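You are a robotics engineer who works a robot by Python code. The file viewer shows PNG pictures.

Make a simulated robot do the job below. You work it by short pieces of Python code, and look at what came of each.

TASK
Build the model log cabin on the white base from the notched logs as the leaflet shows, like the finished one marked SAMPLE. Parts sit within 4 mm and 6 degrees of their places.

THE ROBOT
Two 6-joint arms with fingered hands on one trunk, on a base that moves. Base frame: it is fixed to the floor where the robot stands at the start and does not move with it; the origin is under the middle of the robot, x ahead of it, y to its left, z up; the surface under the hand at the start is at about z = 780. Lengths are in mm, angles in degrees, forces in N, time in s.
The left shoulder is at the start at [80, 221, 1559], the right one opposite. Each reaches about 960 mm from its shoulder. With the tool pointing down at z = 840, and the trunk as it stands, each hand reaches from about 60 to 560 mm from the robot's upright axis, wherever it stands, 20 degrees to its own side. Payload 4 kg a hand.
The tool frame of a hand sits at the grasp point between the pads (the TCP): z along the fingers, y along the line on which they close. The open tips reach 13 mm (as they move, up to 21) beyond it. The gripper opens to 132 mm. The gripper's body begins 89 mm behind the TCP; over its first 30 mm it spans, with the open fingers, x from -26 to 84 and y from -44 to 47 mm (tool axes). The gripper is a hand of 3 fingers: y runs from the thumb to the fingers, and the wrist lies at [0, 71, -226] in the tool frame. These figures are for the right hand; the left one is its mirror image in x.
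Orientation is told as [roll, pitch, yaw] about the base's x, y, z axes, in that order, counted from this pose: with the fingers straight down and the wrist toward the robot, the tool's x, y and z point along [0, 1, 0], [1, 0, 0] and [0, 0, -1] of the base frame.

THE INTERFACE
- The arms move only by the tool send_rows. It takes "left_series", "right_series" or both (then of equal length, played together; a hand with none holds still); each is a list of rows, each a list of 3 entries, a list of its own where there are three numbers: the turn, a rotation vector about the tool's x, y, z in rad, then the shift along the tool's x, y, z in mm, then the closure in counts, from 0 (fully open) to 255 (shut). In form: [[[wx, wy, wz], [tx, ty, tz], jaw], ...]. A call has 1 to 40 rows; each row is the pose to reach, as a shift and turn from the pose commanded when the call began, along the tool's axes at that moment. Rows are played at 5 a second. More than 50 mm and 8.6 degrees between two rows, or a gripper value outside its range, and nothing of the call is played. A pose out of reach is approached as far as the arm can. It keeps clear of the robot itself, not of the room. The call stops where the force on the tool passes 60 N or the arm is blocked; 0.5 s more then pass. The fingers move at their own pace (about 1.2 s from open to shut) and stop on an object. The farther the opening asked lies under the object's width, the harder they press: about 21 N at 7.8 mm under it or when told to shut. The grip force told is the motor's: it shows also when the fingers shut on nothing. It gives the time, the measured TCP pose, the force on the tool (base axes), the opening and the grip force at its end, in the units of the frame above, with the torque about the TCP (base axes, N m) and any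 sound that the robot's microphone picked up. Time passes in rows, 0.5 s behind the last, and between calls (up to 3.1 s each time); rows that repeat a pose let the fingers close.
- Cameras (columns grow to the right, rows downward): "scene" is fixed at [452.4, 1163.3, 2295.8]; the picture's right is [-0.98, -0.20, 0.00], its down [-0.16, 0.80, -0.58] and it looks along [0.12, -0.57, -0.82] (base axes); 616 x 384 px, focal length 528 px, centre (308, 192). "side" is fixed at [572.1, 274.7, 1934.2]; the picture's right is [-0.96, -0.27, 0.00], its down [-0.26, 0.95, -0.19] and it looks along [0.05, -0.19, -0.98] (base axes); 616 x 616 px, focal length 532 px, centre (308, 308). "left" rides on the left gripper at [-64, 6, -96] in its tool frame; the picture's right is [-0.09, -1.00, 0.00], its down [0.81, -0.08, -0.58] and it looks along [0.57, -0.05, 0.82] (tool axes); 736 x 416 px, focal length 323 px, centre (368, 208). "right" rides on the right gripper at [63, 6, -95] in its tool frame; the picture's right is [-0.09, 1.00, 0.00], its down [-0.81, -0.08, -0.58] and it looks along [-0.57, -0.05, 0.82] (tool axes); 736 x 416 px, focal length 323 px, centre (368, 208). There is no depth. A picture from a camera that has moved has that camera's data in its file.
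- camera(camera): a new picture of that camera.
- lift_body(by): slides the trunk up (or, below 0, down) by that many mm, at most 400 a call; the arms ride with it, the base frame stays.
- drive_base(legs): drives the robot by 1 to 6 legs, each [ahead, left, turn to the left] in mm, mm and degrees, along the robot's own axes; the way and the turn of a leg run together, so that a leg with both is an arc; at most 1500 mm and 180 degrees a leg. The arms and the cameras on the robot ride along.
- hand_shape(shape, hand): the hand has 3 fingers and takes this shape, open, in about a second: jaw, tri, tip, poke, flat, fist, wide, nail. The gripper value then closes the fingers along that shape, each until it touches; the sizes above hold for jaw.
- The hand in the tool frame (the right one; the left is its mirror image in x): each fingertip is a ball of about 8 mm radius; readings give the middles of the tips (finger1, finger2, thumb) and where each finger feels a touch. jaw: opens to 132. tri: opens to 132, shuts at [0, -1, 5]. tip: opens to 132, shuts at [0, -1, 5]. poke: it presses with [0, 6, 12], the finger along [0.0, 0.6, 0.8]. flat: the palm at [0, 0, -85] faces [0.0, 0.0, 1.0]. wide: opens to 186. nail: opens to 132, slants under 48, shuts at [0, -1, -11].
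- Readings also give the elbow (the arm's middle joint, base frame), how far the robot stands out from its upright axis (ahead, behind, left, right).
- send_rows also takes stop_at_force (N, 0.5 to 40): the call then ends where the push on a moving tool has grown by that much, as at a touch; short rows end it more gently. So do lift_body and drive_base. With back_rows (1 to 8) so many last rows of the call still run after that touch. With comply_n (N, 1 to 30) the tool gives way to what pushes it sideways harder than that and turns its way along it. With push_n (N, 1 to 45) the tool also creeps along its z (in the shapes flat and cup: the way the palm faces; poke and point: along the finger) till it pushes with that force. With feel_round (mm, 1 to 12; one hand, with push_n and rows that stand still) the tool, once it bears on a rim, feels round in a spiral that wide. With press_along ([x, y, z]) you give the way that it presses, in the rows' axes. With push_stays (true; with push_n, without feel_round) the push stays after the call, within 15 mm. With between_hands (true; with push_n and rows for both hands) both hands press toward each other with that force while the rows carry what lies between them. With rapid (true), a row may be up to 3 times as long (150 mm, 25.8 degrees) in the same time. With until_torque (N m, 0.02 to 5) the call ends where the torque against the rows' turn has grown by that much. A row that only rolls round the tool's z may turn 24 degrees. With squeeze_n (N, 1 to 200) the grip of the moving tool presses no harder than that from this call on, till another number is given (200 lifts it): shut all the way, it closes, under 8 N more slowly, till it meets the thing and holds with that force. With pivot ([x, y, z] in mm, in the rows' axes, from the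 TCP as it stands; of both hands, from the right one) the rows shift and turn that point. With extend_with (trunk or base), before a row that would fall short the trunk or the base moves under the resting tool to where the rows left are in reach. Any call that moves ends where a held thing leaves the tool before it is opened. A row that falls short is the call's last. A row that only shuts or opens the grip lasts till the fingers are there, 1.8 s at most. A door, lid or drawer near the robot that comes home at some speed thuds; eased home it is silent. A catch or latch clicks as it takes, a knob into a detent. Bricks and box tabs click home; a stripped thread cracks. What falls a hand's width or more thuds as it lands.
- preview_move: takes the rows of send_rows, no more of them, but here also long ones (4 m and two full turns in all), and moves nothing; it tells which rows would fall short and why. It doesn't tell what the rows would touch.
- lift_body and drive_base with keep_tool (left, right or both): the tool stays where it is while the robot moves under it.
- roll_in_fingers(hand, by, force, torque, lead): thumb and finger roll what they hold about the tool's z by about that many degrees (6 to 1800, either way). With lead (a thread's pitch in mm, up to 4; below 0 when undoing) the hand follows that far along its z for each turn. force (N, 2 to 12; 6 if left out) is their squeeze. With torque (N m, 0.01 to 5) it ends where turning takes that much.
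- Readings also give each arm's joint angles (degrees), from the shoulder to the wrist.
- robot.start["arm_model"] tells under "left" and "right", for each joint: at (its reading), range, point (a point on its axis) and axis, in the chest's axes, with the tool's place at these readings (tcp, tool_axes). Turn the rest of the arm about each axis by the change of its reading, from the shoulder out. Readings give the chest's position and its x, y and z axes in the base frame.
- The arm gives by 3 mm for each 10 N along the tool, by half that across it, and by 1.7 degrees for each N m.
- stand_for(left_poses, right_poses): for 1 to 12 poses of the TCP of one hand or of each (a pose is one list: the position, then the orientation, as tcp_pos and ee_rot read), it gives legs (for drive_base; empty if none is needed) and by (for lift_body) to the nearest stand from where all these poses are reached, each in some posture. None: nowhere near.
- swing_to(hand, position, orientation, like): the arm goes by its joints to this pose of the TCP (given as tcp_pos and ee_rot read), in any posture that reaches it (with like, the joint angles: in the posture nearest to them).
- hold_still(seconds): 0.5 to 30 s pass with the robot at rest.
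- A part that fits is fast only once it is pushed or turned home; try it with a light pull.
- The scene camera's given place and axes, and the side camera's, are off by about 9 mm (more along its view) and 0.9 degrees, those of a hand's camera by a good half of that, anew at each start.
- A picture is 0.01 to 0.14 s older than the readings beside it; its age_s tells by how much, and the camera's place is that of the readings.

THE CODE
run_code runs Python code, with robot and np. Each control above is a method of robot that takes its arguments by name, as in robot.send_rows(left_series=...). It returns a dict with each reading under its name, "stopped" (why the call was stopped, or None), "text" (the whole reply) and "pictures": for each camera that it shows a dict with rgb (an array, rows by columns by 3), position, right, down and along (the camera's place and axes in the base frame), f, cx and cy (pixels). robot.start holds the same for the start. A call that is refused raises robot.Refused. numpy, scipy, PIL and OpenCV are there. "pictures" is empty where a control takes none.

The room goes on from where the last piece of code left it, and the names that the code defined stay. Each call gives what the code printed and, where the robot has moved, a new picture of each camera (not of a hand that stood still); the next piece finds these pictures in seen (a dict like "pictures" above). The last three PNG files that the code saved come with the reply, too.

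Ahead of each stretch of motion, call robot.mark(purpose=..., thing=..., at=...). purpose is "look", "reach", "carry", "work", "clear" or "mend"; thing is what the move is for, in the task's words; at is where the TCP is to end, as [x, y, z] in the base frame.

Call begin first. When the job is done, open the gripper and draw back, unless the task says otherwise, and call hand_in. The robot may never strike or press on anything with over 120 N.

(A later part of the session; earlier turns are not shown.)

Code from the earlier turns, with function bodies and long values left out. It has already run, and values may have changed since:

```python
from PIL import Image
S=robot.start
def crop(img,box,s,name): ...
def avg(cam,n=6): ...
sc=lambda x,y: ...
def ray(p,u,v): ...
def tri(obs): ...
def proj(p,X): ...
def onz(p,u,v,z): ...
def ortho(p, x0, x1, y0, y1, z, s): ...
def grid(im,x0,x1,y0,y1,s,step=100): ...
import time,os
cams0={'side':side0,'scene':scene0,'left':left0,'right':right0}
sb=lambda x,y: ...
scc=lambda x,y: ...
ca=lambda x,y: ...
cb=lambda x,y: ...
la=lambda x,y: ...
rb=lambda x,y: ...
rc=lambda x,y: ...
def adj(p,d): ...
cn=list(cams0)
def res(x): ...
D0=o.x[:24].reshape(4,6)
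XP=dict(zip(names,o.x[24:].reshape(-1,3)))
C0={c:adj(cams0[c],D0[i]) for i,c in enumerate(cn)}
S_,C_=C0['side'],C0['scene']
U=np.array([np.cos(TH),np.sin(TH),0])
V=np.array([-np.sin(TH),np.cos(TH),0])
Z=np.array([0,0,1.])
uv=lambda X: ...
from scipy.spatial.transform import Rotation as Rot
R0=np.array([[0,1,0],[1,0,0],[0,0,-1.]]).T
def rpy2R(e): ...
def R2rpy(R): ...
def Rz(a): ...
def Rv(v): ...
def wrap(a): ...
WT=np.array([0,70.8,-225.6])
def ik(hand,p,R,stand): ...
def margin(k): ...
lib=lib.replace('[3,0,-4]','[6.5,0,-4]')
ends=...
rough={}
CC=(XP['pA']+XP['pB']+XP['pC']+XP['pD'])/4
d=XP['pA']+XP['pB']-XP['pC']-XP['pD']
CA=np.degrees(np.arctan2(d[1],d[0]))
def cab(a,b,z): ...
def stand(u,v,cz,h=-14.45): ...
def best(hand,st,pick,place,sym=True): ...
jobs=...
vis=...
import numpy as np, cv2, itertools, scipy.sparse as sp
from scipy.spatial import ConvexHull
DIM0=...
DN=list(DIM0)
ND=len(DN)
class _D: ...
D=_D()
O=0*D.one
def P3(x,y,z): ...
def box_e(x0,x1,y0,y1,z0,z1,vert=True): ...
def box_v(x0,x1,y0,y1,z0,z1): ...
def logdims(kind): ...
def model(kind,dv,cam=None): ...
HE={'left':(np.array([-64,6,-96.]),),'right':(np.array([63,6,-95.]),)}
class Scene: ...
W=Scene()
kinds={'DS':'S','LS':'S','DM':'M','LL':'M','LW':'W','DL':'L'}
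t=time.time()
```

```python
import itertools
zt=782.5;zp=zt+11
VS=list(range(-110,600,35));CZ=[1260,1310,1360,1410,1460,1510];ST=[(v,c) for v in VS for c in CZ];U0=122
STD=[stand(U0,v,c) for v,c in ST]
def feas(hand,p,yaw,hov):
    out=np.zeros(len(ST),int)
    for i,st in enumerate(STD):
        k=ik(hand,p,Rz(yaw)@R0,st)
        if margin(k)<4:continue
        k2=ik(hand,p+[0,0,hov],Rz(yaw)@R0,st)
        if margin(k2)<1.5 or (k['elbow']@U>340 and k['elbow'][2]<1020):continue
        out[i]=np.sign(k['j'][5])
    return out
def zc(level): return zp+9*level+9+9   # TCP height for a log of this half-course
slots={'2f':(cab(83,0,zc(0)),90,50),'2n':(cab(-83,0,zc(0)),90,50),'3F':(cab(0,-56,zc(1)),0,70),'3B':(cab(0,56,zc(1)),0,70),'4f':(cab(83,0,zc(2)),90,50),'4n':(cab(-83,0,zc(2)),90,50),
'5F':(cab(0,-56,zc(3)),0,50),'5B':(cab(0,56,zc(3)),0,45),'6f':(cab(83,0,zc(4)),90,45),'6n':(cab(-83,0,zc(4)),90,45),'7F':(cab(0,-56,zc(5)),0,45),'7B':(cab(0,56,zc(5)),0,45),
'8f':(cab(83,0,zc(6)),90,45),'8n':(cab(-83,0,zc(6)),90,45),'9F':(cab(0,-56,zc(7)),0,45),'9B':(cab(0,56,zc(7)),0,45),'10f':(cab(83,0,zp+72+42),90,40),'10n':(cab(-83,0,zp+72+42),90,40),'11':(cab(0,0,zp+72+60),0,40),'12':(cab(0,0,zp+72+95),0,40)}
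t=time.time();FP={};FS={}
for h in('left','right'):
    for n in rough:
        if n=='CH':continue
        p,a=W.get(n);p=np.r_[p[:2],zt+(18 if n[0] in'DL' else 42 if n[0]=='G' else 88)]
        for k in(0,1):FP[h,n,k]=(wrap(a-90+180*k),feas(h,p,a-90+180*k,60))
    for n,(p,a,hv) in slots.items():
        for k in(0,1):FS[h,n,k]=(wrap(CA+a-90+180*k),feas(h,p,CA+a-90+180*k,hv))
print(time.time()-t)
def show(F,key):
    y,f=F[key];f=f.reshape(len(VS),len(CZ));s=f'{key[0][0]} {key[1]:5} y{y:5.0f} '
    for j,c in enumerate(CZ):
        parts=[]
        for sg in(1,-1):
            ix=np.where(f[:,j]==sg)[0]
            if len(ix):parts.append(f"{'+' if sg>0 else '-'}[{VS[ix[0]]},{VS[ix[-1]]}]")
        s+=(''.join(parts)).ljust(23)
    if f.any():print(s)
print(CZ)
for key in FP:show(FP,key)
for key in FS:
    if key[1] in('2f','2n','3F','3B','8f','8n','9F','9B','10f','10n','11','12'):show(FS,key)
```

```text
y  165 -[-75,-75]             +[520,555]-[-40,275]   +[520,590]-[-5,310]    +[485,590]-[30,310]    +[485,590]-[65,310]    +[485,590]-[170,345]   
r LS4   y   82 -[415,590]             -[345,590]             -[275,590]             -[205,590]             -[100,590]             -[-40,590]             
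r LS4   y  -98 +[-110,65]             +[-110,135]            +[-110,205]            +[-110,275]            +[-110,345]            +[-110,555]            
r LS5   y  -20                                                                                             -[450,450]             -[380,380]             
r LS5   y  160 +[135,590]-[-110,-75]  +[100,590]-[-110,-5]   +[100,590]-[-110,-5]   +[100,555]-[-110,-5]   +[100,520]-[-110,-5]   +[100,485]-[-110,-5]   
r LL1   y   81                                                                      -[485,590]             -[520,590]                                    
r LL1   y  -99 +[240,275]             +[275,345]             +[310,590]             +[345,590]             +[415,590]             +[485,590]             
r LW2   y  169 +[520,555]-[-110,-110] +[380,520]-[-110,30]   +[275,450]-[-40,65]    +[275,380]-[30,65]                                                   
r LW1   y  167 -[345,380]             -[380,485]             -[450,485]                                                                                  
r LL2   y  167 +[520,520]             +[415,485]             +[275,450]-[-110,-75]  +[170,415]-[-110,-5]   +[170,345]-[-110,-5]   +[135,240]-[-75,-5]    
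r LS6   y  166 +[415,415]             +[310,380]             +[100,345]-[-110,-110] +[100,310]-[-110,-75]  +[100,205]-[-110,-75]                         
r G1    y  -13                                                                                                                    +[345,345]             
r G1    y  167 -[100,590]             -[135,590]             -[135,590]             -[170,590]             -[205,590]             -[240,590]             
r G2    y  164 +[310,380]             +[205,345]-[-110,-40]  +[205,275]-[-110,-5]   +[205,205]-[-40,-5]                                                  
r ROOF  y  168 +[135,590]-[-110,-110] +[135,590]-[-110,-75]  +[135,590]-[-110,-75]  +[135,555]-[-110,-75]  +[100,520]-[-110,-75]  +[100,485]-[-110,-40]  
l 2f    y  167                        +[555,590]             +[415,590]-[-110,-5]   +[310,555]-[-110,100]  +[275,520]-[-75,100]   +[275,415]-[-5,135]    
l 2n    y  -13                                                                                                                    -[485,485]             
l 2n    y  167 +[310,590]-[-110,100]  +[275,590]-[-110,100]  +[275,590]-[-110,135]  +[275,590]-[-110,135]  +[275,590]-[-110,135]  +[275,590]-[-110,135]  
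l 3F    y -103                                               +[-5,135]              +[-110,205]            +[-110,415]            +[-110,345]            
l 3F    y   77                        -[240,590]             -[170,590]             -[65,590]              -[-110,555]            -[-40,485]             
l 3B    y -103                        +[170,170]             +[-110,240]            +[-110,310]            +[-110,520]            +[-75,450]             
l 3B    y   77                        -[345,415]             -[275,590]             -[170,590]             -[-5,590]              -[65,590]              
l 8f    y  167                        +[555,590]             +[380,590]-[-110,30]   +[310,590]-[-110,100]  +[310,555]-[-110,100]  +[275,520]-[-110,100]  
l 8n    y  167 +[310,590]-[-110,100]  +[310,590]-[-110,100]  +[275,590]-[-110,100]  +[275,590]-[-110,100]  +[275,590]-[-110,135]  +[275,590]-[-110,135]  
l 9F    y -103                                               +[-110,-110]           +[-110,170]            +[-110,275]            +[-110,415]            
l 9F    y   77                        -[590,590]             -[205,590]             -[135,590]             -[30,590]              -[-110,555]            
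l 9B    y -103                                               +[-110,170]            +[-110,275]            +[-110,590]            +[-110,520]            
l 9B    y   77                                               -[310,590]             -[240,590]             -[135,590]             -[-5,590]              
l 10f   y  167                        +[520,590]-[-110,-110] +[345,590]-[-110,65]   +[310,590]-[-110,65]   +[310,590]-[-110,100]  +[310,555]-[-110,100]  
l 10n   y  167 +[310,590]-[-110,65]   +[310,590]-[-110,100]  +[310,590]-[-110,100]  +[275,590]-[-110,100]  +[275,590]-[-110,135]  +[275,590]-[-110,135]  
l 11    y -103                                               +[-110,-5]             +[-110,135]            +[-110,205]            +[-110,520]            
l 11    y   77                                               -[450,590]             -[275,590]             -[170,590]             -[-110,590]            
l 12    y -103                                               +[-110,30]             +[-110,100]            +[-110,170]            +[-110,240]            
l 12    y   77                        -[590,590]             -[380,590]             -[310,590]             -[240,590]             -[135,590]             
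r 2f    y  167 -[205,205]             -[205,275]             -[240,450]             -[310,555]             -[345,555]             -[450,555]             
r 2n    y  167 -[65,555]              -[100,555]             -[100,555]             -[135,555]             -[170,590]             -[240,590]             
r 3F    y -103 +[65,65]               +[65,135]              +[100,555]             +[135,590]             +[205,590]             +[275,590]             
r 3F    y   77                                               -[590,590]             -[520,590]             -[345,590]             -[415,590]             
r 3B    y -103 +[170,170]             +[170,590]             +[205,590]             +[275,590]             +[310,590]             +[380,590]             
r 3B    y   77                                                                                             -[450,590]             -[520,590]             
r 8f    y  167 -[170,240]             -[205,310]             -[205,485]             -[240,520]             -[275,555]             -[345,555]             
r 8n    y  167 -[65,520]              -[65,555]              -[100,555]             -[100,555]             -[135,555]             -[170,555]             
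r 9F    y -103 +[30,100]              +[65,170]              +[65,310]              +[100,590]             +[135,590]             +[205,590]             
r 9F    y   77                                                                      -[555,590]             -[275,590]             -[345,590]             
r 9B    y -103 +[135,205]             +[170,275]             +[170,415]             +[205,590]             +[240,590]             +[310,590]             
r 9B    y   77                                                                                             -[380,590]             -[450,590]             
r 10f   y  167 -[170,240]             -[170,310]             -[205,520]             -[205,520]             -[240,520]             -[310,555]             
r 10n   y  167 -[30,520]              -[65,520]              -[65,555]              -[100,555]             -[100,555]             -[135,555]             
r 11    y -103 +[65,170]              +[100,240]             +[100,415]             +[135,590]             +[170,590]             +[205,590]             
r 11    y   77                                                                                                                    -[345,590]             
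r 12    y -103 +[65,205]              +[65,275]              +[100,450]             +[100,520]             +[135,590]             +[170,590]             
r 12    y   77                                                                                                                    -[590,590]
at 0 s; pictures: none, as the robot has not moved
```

```python
SA=np.array(ST,float);dvv=np.abs(SA[:,None,0]-SA[None,:,0]);dzz=np.abs(SA[:,None,1]-SA[None,:,1])
CM=(dvv>0)*(1+dvv/300)+(dzz>0)*(0.45+dzz/400)
steps=[('DS',['2f','2n']),('DM',['3F','3B']),('LS',['4f','4n']),('X',['5F','5B']),('LS',['6f','6n']),('X',['7F','7B']),('LS',['8f','8n']),('DL',['9F','9B']),('G',['10f','10n']),('DL',['11']),('ROOF',['12'])]
def plan(winrot=-90,steps=steps,used0=frozenset(),start=None,reg0=(0,0)):
    cur={(used0,reg0,frozenset()):(np.zeros(len(ST)) if start is None else start,[[] for _ in ST])}
    for cls,sl in steps:
        for _ in sl:
            nx={}
            for (used,reg,done),(cost,hist) in cur.items():
                M=cost[:,None]+CM;c1=M.min(0);a1=M.argmin(0)
                for s_ in sl:
                    if s_ in done:continue
                    cl=cls if cls!='X' else ('LW' if s_[1]=='F' else 'LL')
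                    for n in rough:
                        if not n.startswith(cl) or n in used:continue
                        for hi,h in enumerate(('left','right')):
                            for k1,k2 in itertools.product((0,1),(0,1)):
                                y1,f1=FP[h,n,k1];y2,f2=FS[h,s_,k2]
                                if cl=='LW' and abs(wrap(y2-y1-winrot))>45:continue
                                if cl=='ROOF' and abs(wrap(y2-y1+90))>45:continue
                                for sg in(1,-1):
                                    if not((f1==sg).any() and (f2==sg).any()):continue
                                    c=np.where(f1==sg,c1,1e6)+(1.2 if reg[hi]==-sg else 0)+abs(wrap(y2-y1))/400
                                    M2=c[:,None]+CM;c2=np.where(f2==sg,M2.min(0),1e6);a2=M2.argmin(0)
                                    r=list(reg);r[hi]=sg;d2=done|{s_};key=(used|{n},tuple(r),frozenset() if len(d2)==len(sl) else d2)
                                    if key not in nx:nx[key]=(np.full(len(ST),1e5),[None]*len(ST))
                                    oc,oh=nx[key]
                                    for j in np.where(c2<oc)[0]:oc[j]=c2[j];oh[j]=hist[a1[a2[j]]]+[(s_,n,h,sg,round(y1),ST[a2[j]],round(y2),ST[j])]
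            b=min(v[0].min() for v in nx.values());cur={k:v for k,v in nx.items() if v[0].min()<b+5}
    k=min(cur,key=lambda k:cur[k][0].min());j=cur[k][0].argmin();print(cur[k][0][j])
    for x in cur[k][1][j]:print(x)
t=time.time();plan();print(time.time()-t)
print(CZ)
for key in FP:
    if key[0]=='left' or key[1][0]=='D':show(FP,key)
```

```text
22.52714513809493
('2f', 'DS1', 'left', 1, 167, (450, 1410), 167, (450, 1410))
('2n', 'DS2', 'left', 1, 167, (450, 1410), 167, (450, 1410))
('3F', 'DM1', 'right', -1, 165, (450, 1410), 77, (450, 1460))
('3B', 'DM2', 'right', -1, 74, (450, 1460), 77, (450, 1460))
('4f', 'LS2', 'left', 1, -107, (450, 1460), 167, (450, 1460))
('4n', 'LS1', 'left', 1, -104, (450, 1460), 167, (450, 1360))
('5F', 'LW1', 'right', -1, 167, (450, 1360), 77, (450, 1460))
('5B', 'LL1', 'left', 1, -99, (450, 1460), -103, (450, 1460))
('6f', 'LS5', 'right', -1, -20, (450, 1460), 167, (450, 1460))
('6n', 'LS6', 'right', -1, 166, (-75, 1460), 167, (65, 1310))
('7B', 'LL2', 'left', 1, 167, (65, 1310), -103, (65, 1410))
('7F', 'LW2', 'right', -1, 169, (65, 1410), 77, (345, 1510))
('8f', 'LS3', 'right', -1, 165, (345, 1510), 167, (345, 1510))
('8n', 'LS4', 'right', -1, 82, (345, 1510), 167, (345, 1510))
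('9F', 'DL2', 'right', -1, 165, (345, 1510), 77, (345, 1510))
('9B', 'DL1', 'left', 1, -108, (345, 1510), -103, (345, 1510))
('10f', 'G1', 'left', 1, 167, (345, 1410), 167, (345, 1410))
('10n', 'G2', 'right', -1, 164, (-5, 1410), 167, (100, 1410))
('11', 'DL3', 'left', 1, 169, (100, 1410), -103, (-40, 1410))
('12', 'ROOF', 'right', -1, 168, (-40, 1510), 77, (590, 1510))
2.4805350303649902
[1260, 1310, 1360, 1410, 1460, 1510]
l DS1   y  167 -[65,100]              +[520,590]-[100,240]   +[485,590]-[135,275]   +[450,555]-[240,275]                                                 
l DS2   y  -13                                                                                             +[-110,-110]           +[-40,-5]              
l DS2   y  167 +[450,590]-[-110,205]  +[380,590]-[-110,275]  +[380,590]-[-110,275]  +[380,590]-[-110,275]  +[380,590]-[-110,275]  +[380,590]-[-110,275]  
l DM1   y  165 +[415,450]             +[275,415]-[-110,-75]  +[205,345]-[-110,-5]   +[205,275]-[-75,-5]                                                  
l DM2   y   74 -[-75,345]             -[-110,345]            -[-110,310]            -[-110,275]            -[-110,205]            -[-110,170]            
l DM2   y -106                                                                                             +[-110,100]            +[-110,30]             
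l DL1   y   72 -[590,590]             -[520,590]             -[450,590]             -[345,590]             -[135,590]             -[205,590]             
l DL1   y -108 +[170,275]             +[-110,345]            +[-110,450]            +[-75,555]             +[-5,590]              +[65,590]              
l DL2   y  165 +[380,380]             +[275,345]             +[100,310]             +[65,275]              +[65,205]-[-110,-110]  +[30,100]-[-110,-110]  
l DL3   y  169 +[30,450]              +[30,415]              +[-5,380]              +[-5,345]              +[-5,310]              +[-5,240]              
l LS1   y   76                                               -[240,590]             -[275,590]             -[380,590]                                    
l LS1   y -104 +[-5,30]               +[30,135]              +[100,590]             +[135,590]             +[240,555]                                    
l LS2   y   73                        -[590,590]             -[520,590]             -[485,590]             -[415,590]             -[170,590]             
l LS2   y -107 +[-75,310]             +[-110,380]            +[-110,450]            +[-75,520]             +[-40,590]             +[30,590]              
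l LS3   y  165 +[415,450]             +[65,415]              +[65,380]              +[65,345]              +[30,275]-[-110,-110]  +[30,205]-[-110,-110]  
l LS4   y   82 -[-40,450]             -[-110,415]            -[-110,415]            -[-110,380]            -[-110,310]            -[-110,275]            
l LS4   y  -98                                                                                             +[-110,-110]           +[-110,100]            
l LS5   y  -20                                                                                                                    -[-75,-75]             
l LS5   y  160 +[-110,205]            +[-110,170]            +[-110,170]            +[-110,135]            +[-110,100]            +[-110,30]             
l LL1   y   81 -[450,450]             -[345,555]             -[275,590]             -[30,590]              -[100,590]             -[170,590]             
l LL1   y  -99                        +[-110,240]            +[-110,310]            +[-75,415]             +[-40,555]             +[65,485]              
l LW2   y  169 +[65,100]              +[-40,65]              +[-110,30]             +[-110,-40]                                                          
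l LW1   y  167 +[380,450]-[-110,-75]  +[275,380]-[-75,30]    +[275,310]-[-5,30]                                                                          
l LL2   y  167 +[65,100]              +[-5,65]               +[-110,30]             +[-110,-40]            +[-110,-75]                                   
l LS6   y  166 +[-40,-5]              +[-110,-40]            +[-110,-110]                                                                                
l G1    y  167 +[380,590]-[-110,205]  +[345,590]-[-110,205]  +[345,590]-[-110,205]  +[345,590]-[-110,205]  +[345,590]-[-110,205]  +[310,590]-[-110,240]  
l G2    y  164 +[-110,-40]            +[-110,-110]                                                                                                       
l ROOF  y  168 +[-110,170]            +[-110,170]            +[-110,135]            +[-110,100]            +[-110,65]             +[-110,30]             
r DS1   y  167 -[485,520]             -[520,590]             -[590,590]                                                                                  
r DS2   y  -13                                                                                             +[345,345]             +[380,415]             
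r DS2   y  167 -[135,590]             -[170,590]             -[205,590]             -[205,590]             -[275,590]             -[310,590]             
r DM1   y  165 -[205,240]             -[240,345]             -[275,450]             -[345,450]                                                           
r DM2   y   74 -[380,590]             -[310,590]             -[240,590]             -[170,590]             -[65,590]              -[-40,590]             
r DM2   y -106 +[-110,65]             +[-110,135]            +[-110,205]            +[-110,275]            +[-110,520]            +[-110,450]            
r DL1   y   72                                                                                             -[590,590]                                    
r DL1   y -108 +[275,590]             +[310,590]             +[345,590]             +[380,590]             +[415,590]             +[485,590]             
r DL2   y  165 -[-40,-5]              -[-5,65]               +[520,590]-[30,240]    +[520,590]-[65,310]    +[485,590]-[135,310]   +[485,520]-[275,345]   
r DL3   y  169 +[450,590]-[135,240]   +[450,590]-[-110,240]  +[450,590]-[-75,240]   +[450,590]-[-40,275]   +[415,590]-[-5,275]    +[415,590]-[65,275]
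at 0 s; pictures: none, as the robot has not moved
```

```python
S_,C_=W.pic(0),W.pic(1)
k=tri([(S_,sb(203,273)[1:]),(C_,ca(248,383)[1:])]);print('shelf corner',uv(k))
for q in [(1355,222),(1180,530),(800,1100)]:print(uv(onz(S_,140+q[0]/8,q[1]/8,k[2])))
print('foot',uv(onz(S_,*sb(255,292)[1:],782)),uv(onz(S_,140+1360/8,420/8,782)),uv(onz(W.pic(3),*rb(1395,160)[1:],782)),uv(onz(W.pic(3),*rb(1180,450)[1:],782)))
for n in W.world:p,a=W.get(n);print(n,uv(p)[:2],round(a+14.45,1),end=' | ')
mot='''
from scipy.spatial.transform import Slerp
from scipy.interpolate import CubicSpline, PchipInterpolator
LOG=[]
def tcp(h): return np.array(RD[h+'_tcp_pos'],float),rpy2R(RD[h+'_ee_rot'])
def upd(r,show=True):
    global RD
    RD=r;LOG.append({k:v for k,v in r.items() if k!='pictures'})
    if show:
        print('t',r['time_s'],'stopped:',r['stopped'],'chest',r['chest position'],'base',r['robot x, y, heading'])
        for h in('left','right'):print(' ',h,r[h+'_tcp_pos'],r[h+'_ee_rot'],'F',r[h+'_wrist_force'],'w',r[h+'_grip_width'],'gf',r[h+'_gripper_force'],'j',r[h+'_joint angles'])
        ex=[l for l in r['text'].split(chr(10)) if not l.startswith(('left_tcp','right_tcp','left_ee','right_ee','time_s','left_wrist','right_wrist','left_ft','right_ft','left_grip','right_grip','left_shape','right_shape','left_fingertips','right_fingertips','left_joint','right_joint','left_elbow','right_elbow','trunk','robot x','stands','chest'))]
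        if ex:print('  *',ex)
    return r
def curstand():
    c=np.array(RD['chest position']);ax=np.array(RD['chest axes']);hd=np.degrees(np.arctan2(ax[0][1],ax[0][0]));o=c-Rz(hd)@[5,0,0]
    return (o[0],o[1],hd,c[2])
def ypose(yaw,tx=0,ty=0):
    """yaw, then tilts about the tool's x and y"""
    return Rz(yaw)@R0@Rv(np.radians([tx,0,0]))@Rv(np.radians([0,ty,0]))
def unpose(R,near=0):
    M=R0.T@R;a=Rot.from_matrix(M).as_euler('ZXY',degrees=True);y=-a[0];return np.array([near+wrap(y-near),a[1],a[2]])
YAW={'left':0,'right':0};JAW={'left':0,'right':0}
def state(h):
    p,R=tcp(h);e=unpose(R,YAW[h]);YAW[h]=e[0];return np.r_[p,e,JAW[h]]
def WP(p,yaw,jaw,tx=0,ty=0): return np.r_[p,yaw,tx,ty,jaw]
def path(h,wps,vmax=38,wmax=7.8,n=None,start=None):
    """smooth path through way points [x,y,z,yaw,tx,ty,jaw]; gives rows of states"""
    K=np.array([state(h) if start is None else start]+list(wps),float);d=np.diff(K,axis=0)
    seg=np.maximum.reduce([np.linalg.norm(d[:,:3],axis=1)/vmax,np.linalg.norm(d[:,3:6],axis=1)/wmax,np.abs(d[:,6])/60,np.full(len(d),0.3)])
    s=np.r_[0,np.cumsum(seg)];f=PchipInterpolator(s,K,axis=0);ss=np.linspace(0,s[-1],400);Q=f(ss);d=np.diff(Q,axis=0)
    c=np.r_[0,np.cumsum(np.maximum.reduce([np.linalg.norm(d[:,:3],axis=1)/vmax,np.linalg.norm(d[:,3:6],axis=1)/wmax,np.abs(d[:,6])/60])+1e-6)]
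    m=max(int(np.ceil(c[-1]+1.0)),n or 0,2);w=np.ones(m);w[0]=w[-1]=0.5;tt=np.cumsum(w)/w.sum()*c[-1]
    return f(np.interp(tt,c,ss))
def torows(h,Q):
    p,R=tcp(h)
    return [[Rot.from_matrix(R.T@ypose(*q[3:6])).as_rotvec().round(5).tolist(),(R.T@(q[:3]-p)).round(2).tolist(),int(round(np.clip(q[6],0,255)))] for q in Q]
def both(L=None,R=None,**kw):
    out={}
    if L is not None:out['left']=path('left',L,**kw)
    if R is not None:out['right']=path('right',R,**kw)
    if len(out)==2:
        n=max(len(q) for q in out.values());out={'left':path('left',L,n=n,**kw),'right':path('right',R,n=n,**kw)}
    return out
def armcaps(h,q,st):
    R=ypose(*q[3:6]);k=ik(h,q[:3],R,st);T=lambda v:q[:3]+R@np.array(v,float);m=1 if h=='right' else -1;sh=np.array([st[0],st[1],st[3]])+Rz(st[2])@[80,-m*221,0]
    return [(T([0,0,-35]),T([0,0,-120]),58),(T([0,10,-140]),k['wrist'],55),(k['wrist'],k['elbow'],62),(k['elbow'],sh,80),(T([m*70,6,-105]),T([m*30,6,-135]),26)],k
def capdist(A,B):
    t=np.linspace(0,1,12)[:,None];return min(np.linalg.norm((a+(b-a)*t)[:,None]-(c+(d-c)*t)[None],axis=2).min()-r-s for a,b,r in A for c,d,s in B)
def check(P,st=None):
    st=st or curstand();n=len(next(iter(P.values())));Q={h:P[h] if h in P else np.tile(state(h),(n,1)) for h in('left','right')};mg={h:[] for h in P};dd=[];J={h:[] for h in P}
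    for i in range(n):
        C={h:armcaps(h,Q[h][i],st) for h in Q};dd.append(capdist(C['left'][0],C['right'][0]))
        for h in P:mg[h].append(margin(C[h][1]));J[h].append(C[h][1]['j'])
    print('rows',n,'arms apart',round(min(dd)),{h:(round(min(mg[h]),1),int(np.argmin(mg[h])),round(np.abs(np.diff(J[h],axis=0)).max()) if n>1 else 0,J[h][-1].round().tolist()) for h in P})
    return min(dd),min(min(m) for m in mg.values())
def preview(P):
    r=robot.preview_move(**{h+'_series':torows(h,Q) for h,Q in P.items()});print(r['text'][:700]);return r
def send(P,show=True,**kw):
    r=robot.send_rows(**{h+'_series':torows(h,Q) for h,Q in P.items()},**kw)
    for h,Q in P.items():JAW[h]=int(round(Q[-1][6]));YAW[h]=Q[-1][3]
    return upd(r,show)
def snap(*cams):
    out=[]
    for c in cams:
        r=robot.camera(camera=c);out.append(W.addpic(c,r['pictures'][c],r if 'left_tcp_pos' in r else RD))
    return out
def T3(u,v,z): return u*U+v*V+z*Z
def leg_to(u,v,hd=-14.45):
    st=curstand();d=Rz(-st[2])@(T3(u,v,0)-[st[0],st[1],0]);return d,hd-st[2]
'''
open('mot.py','w').write(mot);exec(mot);RD=S
print();print(curstand(),state('left'),state('right'),unpose(ypose(120,10,-20)))
r=robot.camera(camera='left');print([k for k in r])
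```

```text
shelf corner [917.3 543.4 845.1]
[ 917.7 -335.8  845.1]
[ 910.7 -225.9  845.1]
[911.6 -23.2 845.1]
foot [913.1 545.9 782. ] [ 907.5 -321.7  782. ] [901.9   5.1 782. ] [901.8 -67.2 782. ]
DS1 [847.9 604.8] 91.4 | DS2 [473.7 550.9] 91.4 | DM1 [838.3 321.1] 89.1 | DM2 [592.9 -18.3] 178.6 | DL1 [639.  627.3] 176.2 | DL2 [772.8 175.4] 89.2 | DL3 [684.1 155.9] 93.2 | LS1 [737.9 691.5] 180.0 | LS2 [529.8 699.6] 177.5 | LS3 [726.8 180.2] 89.9 | LS4 [562.9  48.2] 186.2 | LS5 [ 489.2 -200.1] 84.5 | LL1 [665.4 559.5] 185.2 | LW2 [837.7 -12.5] 93.3 | LW1 [877.6 385.5] 91.1 | LL2 [ 763.4 -133.6] 91.1 | LS6 [ 796.1 -203.9] 90.9 | G1 [511.3 506.4] 91.9 | G2 [ 872.  -142.5] 88.7 | ROOF [ 634.5 -176.9] 92.2 | BASE [670.9 429.6] 1.0 | CH [844.4 158.5] 157.4 | 
(np.float64(0.40000000000000036), np.float64(-0.5), np.float64(0.0), np.float64(1557.3)) [600.1 221.4 942.3   0.    0.    0.    0. ] [ 6.01100000e+02 -2.20800000e+02  9.42800000e+02 -1.00000000e-01
  1.00000000e-01  6.21202086e-18  0.00000000e+00] [120.  10. -20.]
['stopped', 'text', 'taken', 'pictures']
at 0 s; pictures: none, as the robot has not moved
```

```python
def drive_to(u,v,hd=-14.45,turn=True,**kw):
    d,t=leg_to(u,v,hd)
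    if not turn or abs(t)<0.7:t=0
    a=np.radians(t);k=(a/2)/np.sin(a/2) if t else 1;d=Rz(-t/2)@d*k
    r=upd(robot.drive_base(legs=[[float(d[0]),float(d[1]),float(t)]],**kw));st=curstand();print('stand',uv(np.array([st[0],st[1],st[3]])),round(st[2],1));return r
robot.mark(purpose='reach',thing='first dark short log',at=[972,374,800])
r=drive_to(118,450)
```

```text
t 3.0 stopped: None chest [232.4, 412.6, 1557.5] base [227.9, 418.3, -14.6]
  left [863.9, 475.6, 945.0] [0.1, 0.1, -14.7] F [0.0, 0.5, 0.4] w 131.8 gf 0.1 j [0.0, 38.7, 0.0, 37.5, 0.0, -116.0, 0.0]
  right [753.0, 48.6, 942.7] [0.0, 0.1, -14.7] F [0.6, -1.1, -0.2] w 132.0 gf 0.1 j [0.0, 38.9, 0.0, 37.0, 0.0, -115.9, 0.0]
stand [ 117.1  457.6 1557.5] -14.7
at 3 s; pictures: scene, right, left, side
```

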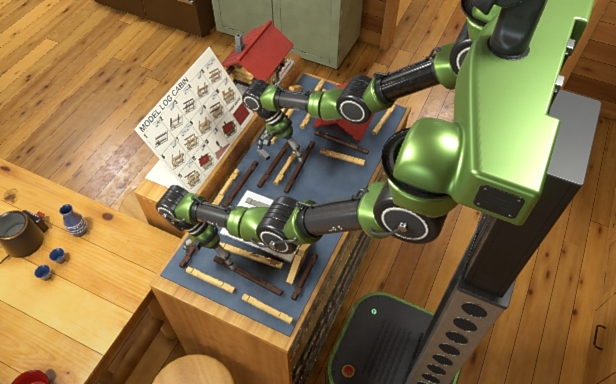

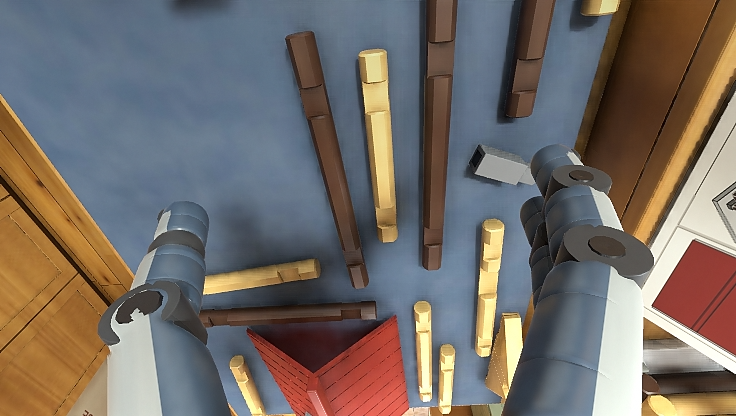

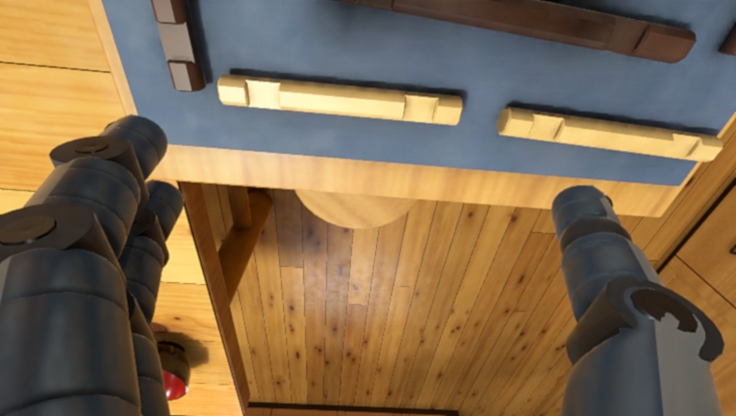

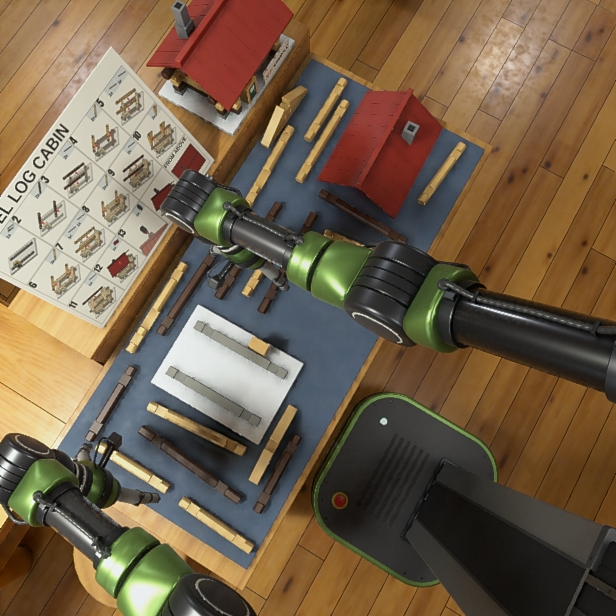

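```python
def addseen(*cams): return [W.addpic(c,seen[c],RD) for c in cams]
vis=vis.replace("np.array([.45,.45,.45,.07,.07,.07])","np.array([.7,.7,.7,.08,.08,.08])");exec(vis);W.__class__=Scene
ids=addseen('side','scene','left','right');print(ids)
W.fit(ids,mms=(4,3,2));W.fit(range(8),mms=(2,1.5,1.2))
def rep():
    print(W.dims());print({c:v.round(2).tolist() for c,v in W.cam.items()});print('sd zt',W.sd[DN.index('zt')].round(2),'cams',W.sd[ND:ND+24].round(2).reshape(4,6).tolist())
    print([(i,q['e'].round(2).tolist()) for i,q in enumerate(W.pics) if q['cam'] in HE][-8:])
rep()
W.draw(7,(200,0,660,416),3.4,'a.png');W.draw(6,(100,0,736,200),2.6,'b.png')
crop(seen['right']['rgb'],(440,120,580,400),6,'c.png')
```

```text
[4, 5, 6, 7]
{'one': 1.0, 'r': 10.1, 'h': 8.1, 'fw': 6.8, 'gw': 9.2, 'nd': 4.3, 'nw': 11.2, 'sS': 55.6, 'sL': 81.4, 'LS': 85.4, 'LM': 111.2, 'LL': 126.3, 'w0': 8.0, 'w1': 52.6, 'wd': 3.0, 'pa': 131.1, 'pb': 95.7, 'pt': 10.3, 'sl': 111.5, 'sw': 9.4, 'sh': 12.5, 'sf': 5.0, 'snw': 10.2, 'd0': -53.9, 'd1': -16.2, 'db0': -69.4, 'db1': -91.8, 'dz': 54.8, 'gl': 86.4, 'gt': 10.5, 'ge': 6.7, 'gh': 58.6, 'gn': 11.7, 'gf': 47.4, 'Rl': 128.8, 'Rw': 99.3, 'Re': -1.4, 'Rh': 67.4, 'Rr': 5.3, 'Rt': 85.8, 'Rrl': 128.4, 'ka': -46.3, 'kb': 40.3, 'kw': 13.5, 'kz': 73.9, 'kh': 7.4, 'cw': 12.4, 'cl': 38.9, 'cp': 9.5, 'cq': 18.3, 'zt': 784.3}
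{'side': [-0.81, -2.82, 9.7, -0.55, 0.03, -0.43], 'scene': [2.95, -8.99, -7.92, 0.39, 0.55, 0.07], 'left': [1.15, -2.72, 7.1, -0.14, -0.03, -0.09], 'right': [0.95, -4.2, -9.32, -0.04, 0.19, 0.23]}
sd zt 1.98 cams [[2.3, 2.14, 2.63, 0.09, 0.1, 0.1], [2.92, 2.98, 3.94, 0.08, 0.08, 0.1], [1.44, 1.68, 1.82, 0.11, 0.11, 0.1], [1.37, 1.57, 1.82, 0.08, 0.09, 0.1]]
[(2, [0.09, -0.08, 0.21, 0.01, -0.01, -0.07]), (3, [-0.63, -0.15, -0.13, -0.01, 0.0, 0.08]), (6, [-0.15, 0.05, -0.43, 0.0, 0.01, 0.08]), (7, [0.82, 0.27, 0.12, -0.0, -0.02, -0.09])]
at 3 s; pictures: a.png, b.png, c.png
```

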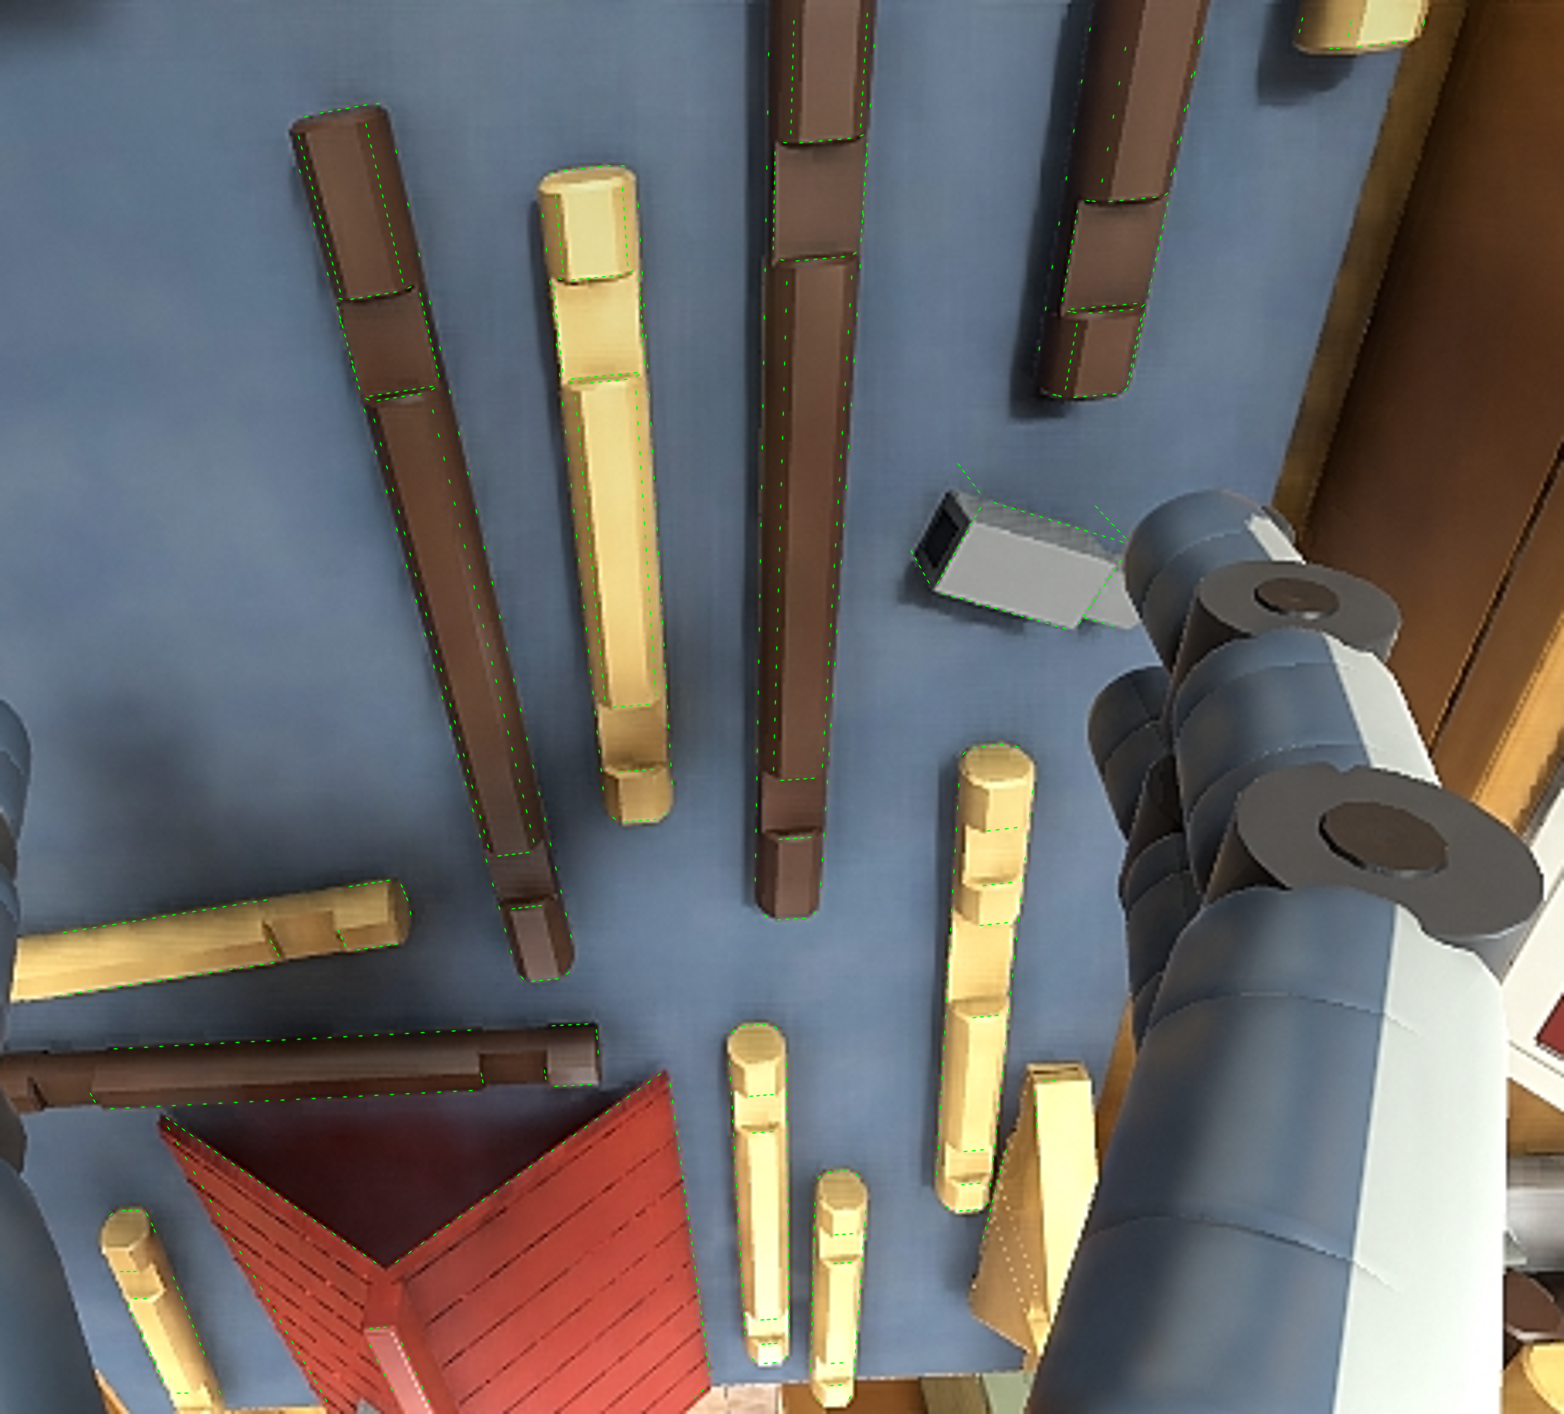

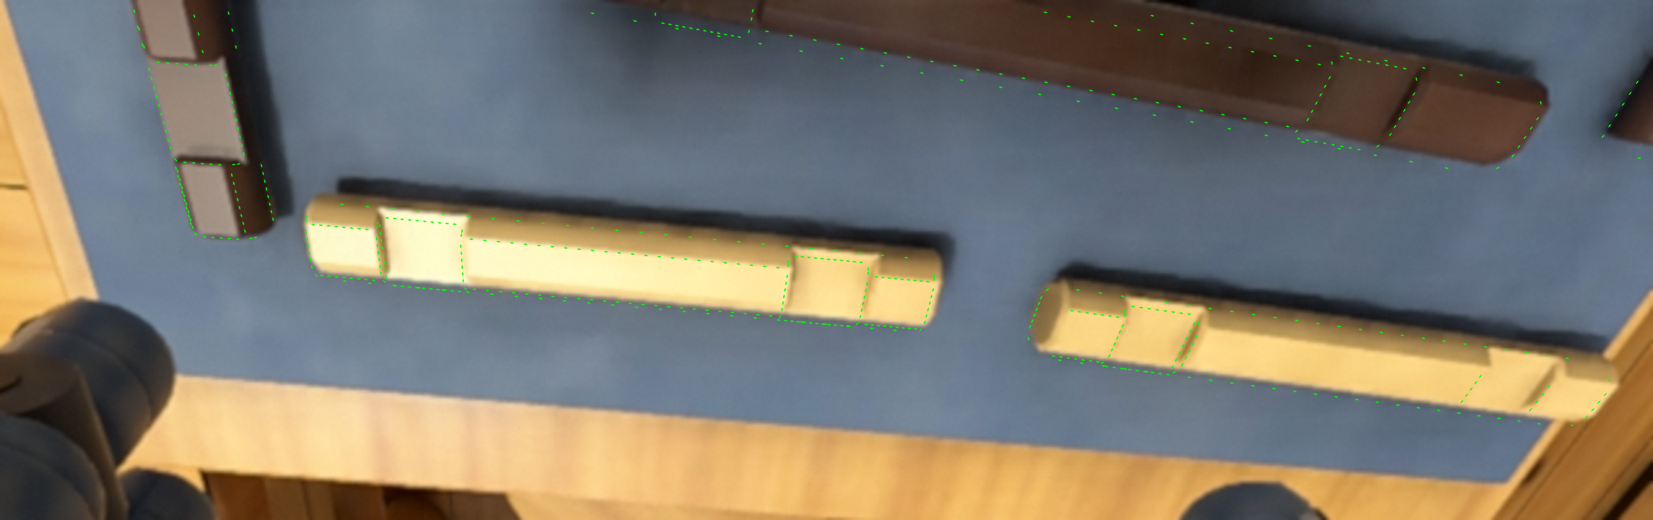

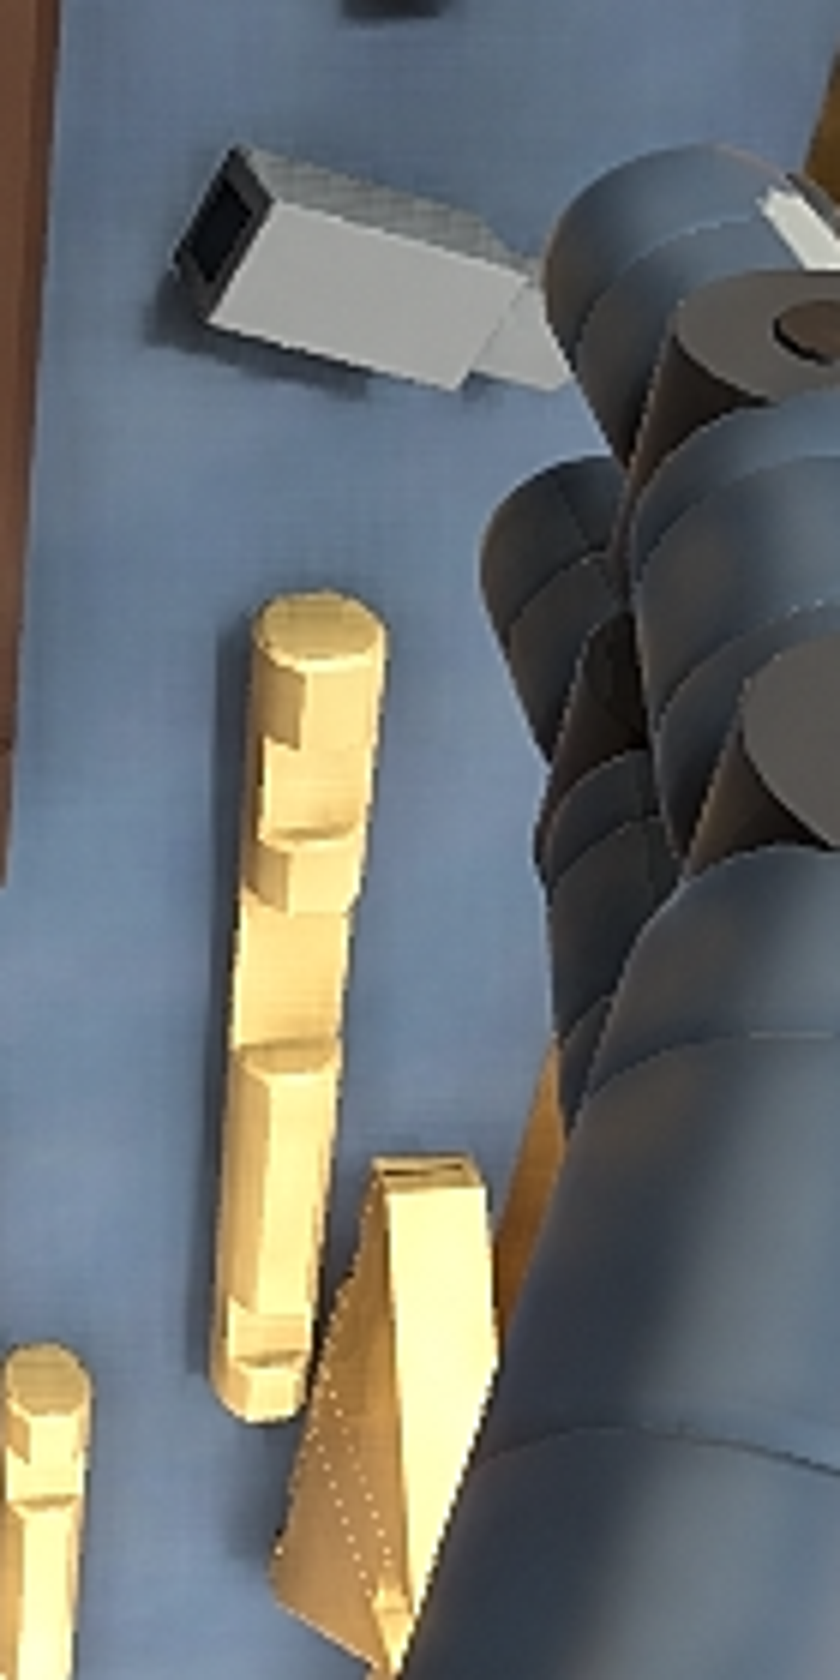

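```python
r=robot.camera(camera='left');p=r['pictures']['left'];print(p['position'],seen['left']['position'],np.abs(p['rgb'].astype(float)-seen['left']['rgb']).mean())
a=cv2.cvtColor(p['rgb'],cv2.COLOR_RGB2GRAY).astype(np.float32)[:190,170:];b=cv2.cvtColor(seen['left']['rgb'],cv2.COLOR_RGB2GRAY).astype(np.float32)[:190,170:];print(cv2.phaseCorrelate(a,b))
def setd(**k):
    for n,(v,s_) in k.items():
        i=DN.index(n);W.dv[i]=W.dv0[i]=v;W.dsig[n]=s_
W.dsig={};setd(r=(10.2,.4),h=(9,.3),fw=(4.9,.5),nd=(4.5,.3),gw=(9.3,.5),sh=(9,1),sf=(4.5,.5),nw=(11.3,1),snw=(11.3,.6),sL=(82.5,2),cw=(10,.7),cp=(7,.5),Re=(3.5,.7),wd=(1,2),zt=(782,4),sw=(9.8,.6))
# hand-picked points for the left camera's second picture
lb=lambda x,y:np.array([100+x/2.6,y/2.6])
def P_(n,loc):p,R=W.pose(W.world[n]);return p+R@np.array(loc,float)
for c in ('left',):print(W.cam[c])
W.pics[6]['e'][:]=0
for mm in(6,5,4,3,2):
    W.match(6,mm);W.match(2,2);W.solve(range(8))
W.fit(range(8),mms=(2,1.5,1.2));rep()
W.draw(6,(100,0,736,200),2.6,'b.png');W.draw(2,(0,0,460,400),3.2,'a.png')
```

```text
[ 853.7  411.9 1038.9] [ 853.7  411.9 1038.9] 9.129240480420847
((0.003126194020751427, 0.013082412469415772), 0.978675531844298)
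[ 1.14574256 -2.71690544  7.10345927 -0.14330375 -0.02793989 -0.08772527]
{'one': 1.0, 'r': 10.1, 'h': 8.9, 'fw': 5.1, 'gw': 9.3, 'nd': 4.5, 'nw': 11.2, 'sS': 55.0, 'sL': 81.0, 'LS': 84.6, 'LM': 110.6, 'LL': 125.5, 'w0': 8.2, 'w1': 53.0, 'wd': 1.0, 'pa': 130.3, 'pb': 95.0, 'pt': 13.0, 'sl': 110.9, 'sw': 9.5, 'sh': 10.7, 'sf': 4.5, 'snw': 10.5, 'd0': -53.9, 'd1': -16.2, 'db0': -68.9, 'db1': -91.6, 'dz': 54.6, 'gl': 86.0, 'gt': 10.4, 'ge': 8.4, 'gh': 59.8, 'gn': 11.6, 'gf': 48.0, 'Rl': 127.9, 'Rw': 99.0, 'Re': 3.7, 'Rh': 67.4, 'Rr': 5.0, 'Rt': 86.2, 'Rrl': 125.3, 'ka': -45.5, 'kb': 40.3, 'kw': 13.3, 'kz': 77.3, 'kh': 7.3, 'cw': 12.2, 'cl': 39.1, 'cp': 7.4, 'cq': 18.8, 'zt': 784.6}
{'side': [-1.25, -2.19, 13.03, -0.49, 0.05, -0.39], 'scene': [2.21, -9.25, -1.47, 0.41, 0.58, 0.08], 'left': [2.02, -0.88, 7.02, 0.17, -0.23, -0.12], 'right': [0.38, -3.27, -8.78, -0.09, 0.2, 0.34]}
sd zt 2.2 cams [[2.32, 2.13, 2.7, 0.08, 0.1, 0.1], [2.92, 2.99, 3.93, 0.08, 0.08, 0.1], [1.45, 1.73, 1.97, 0.11, 0.11, 0.1], [1.37, 1.64, 1.96, 0.08, 0.09, 0.1]]
[(2, [0.24, -0.32, 0.76, -0.01, -0.07, -0.07]), (3, [-0.79, -0.3, 0.12, -0.04, 0.03, 0.05]), (6, [-0.27, 0.43, -0.9, 0.02, 0.05, 0.06]), (7, [0.96, 0.34, -0.1, 0.01, -0.06, -0.06])]
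at 3 s; pictures: b.png, a.png
```

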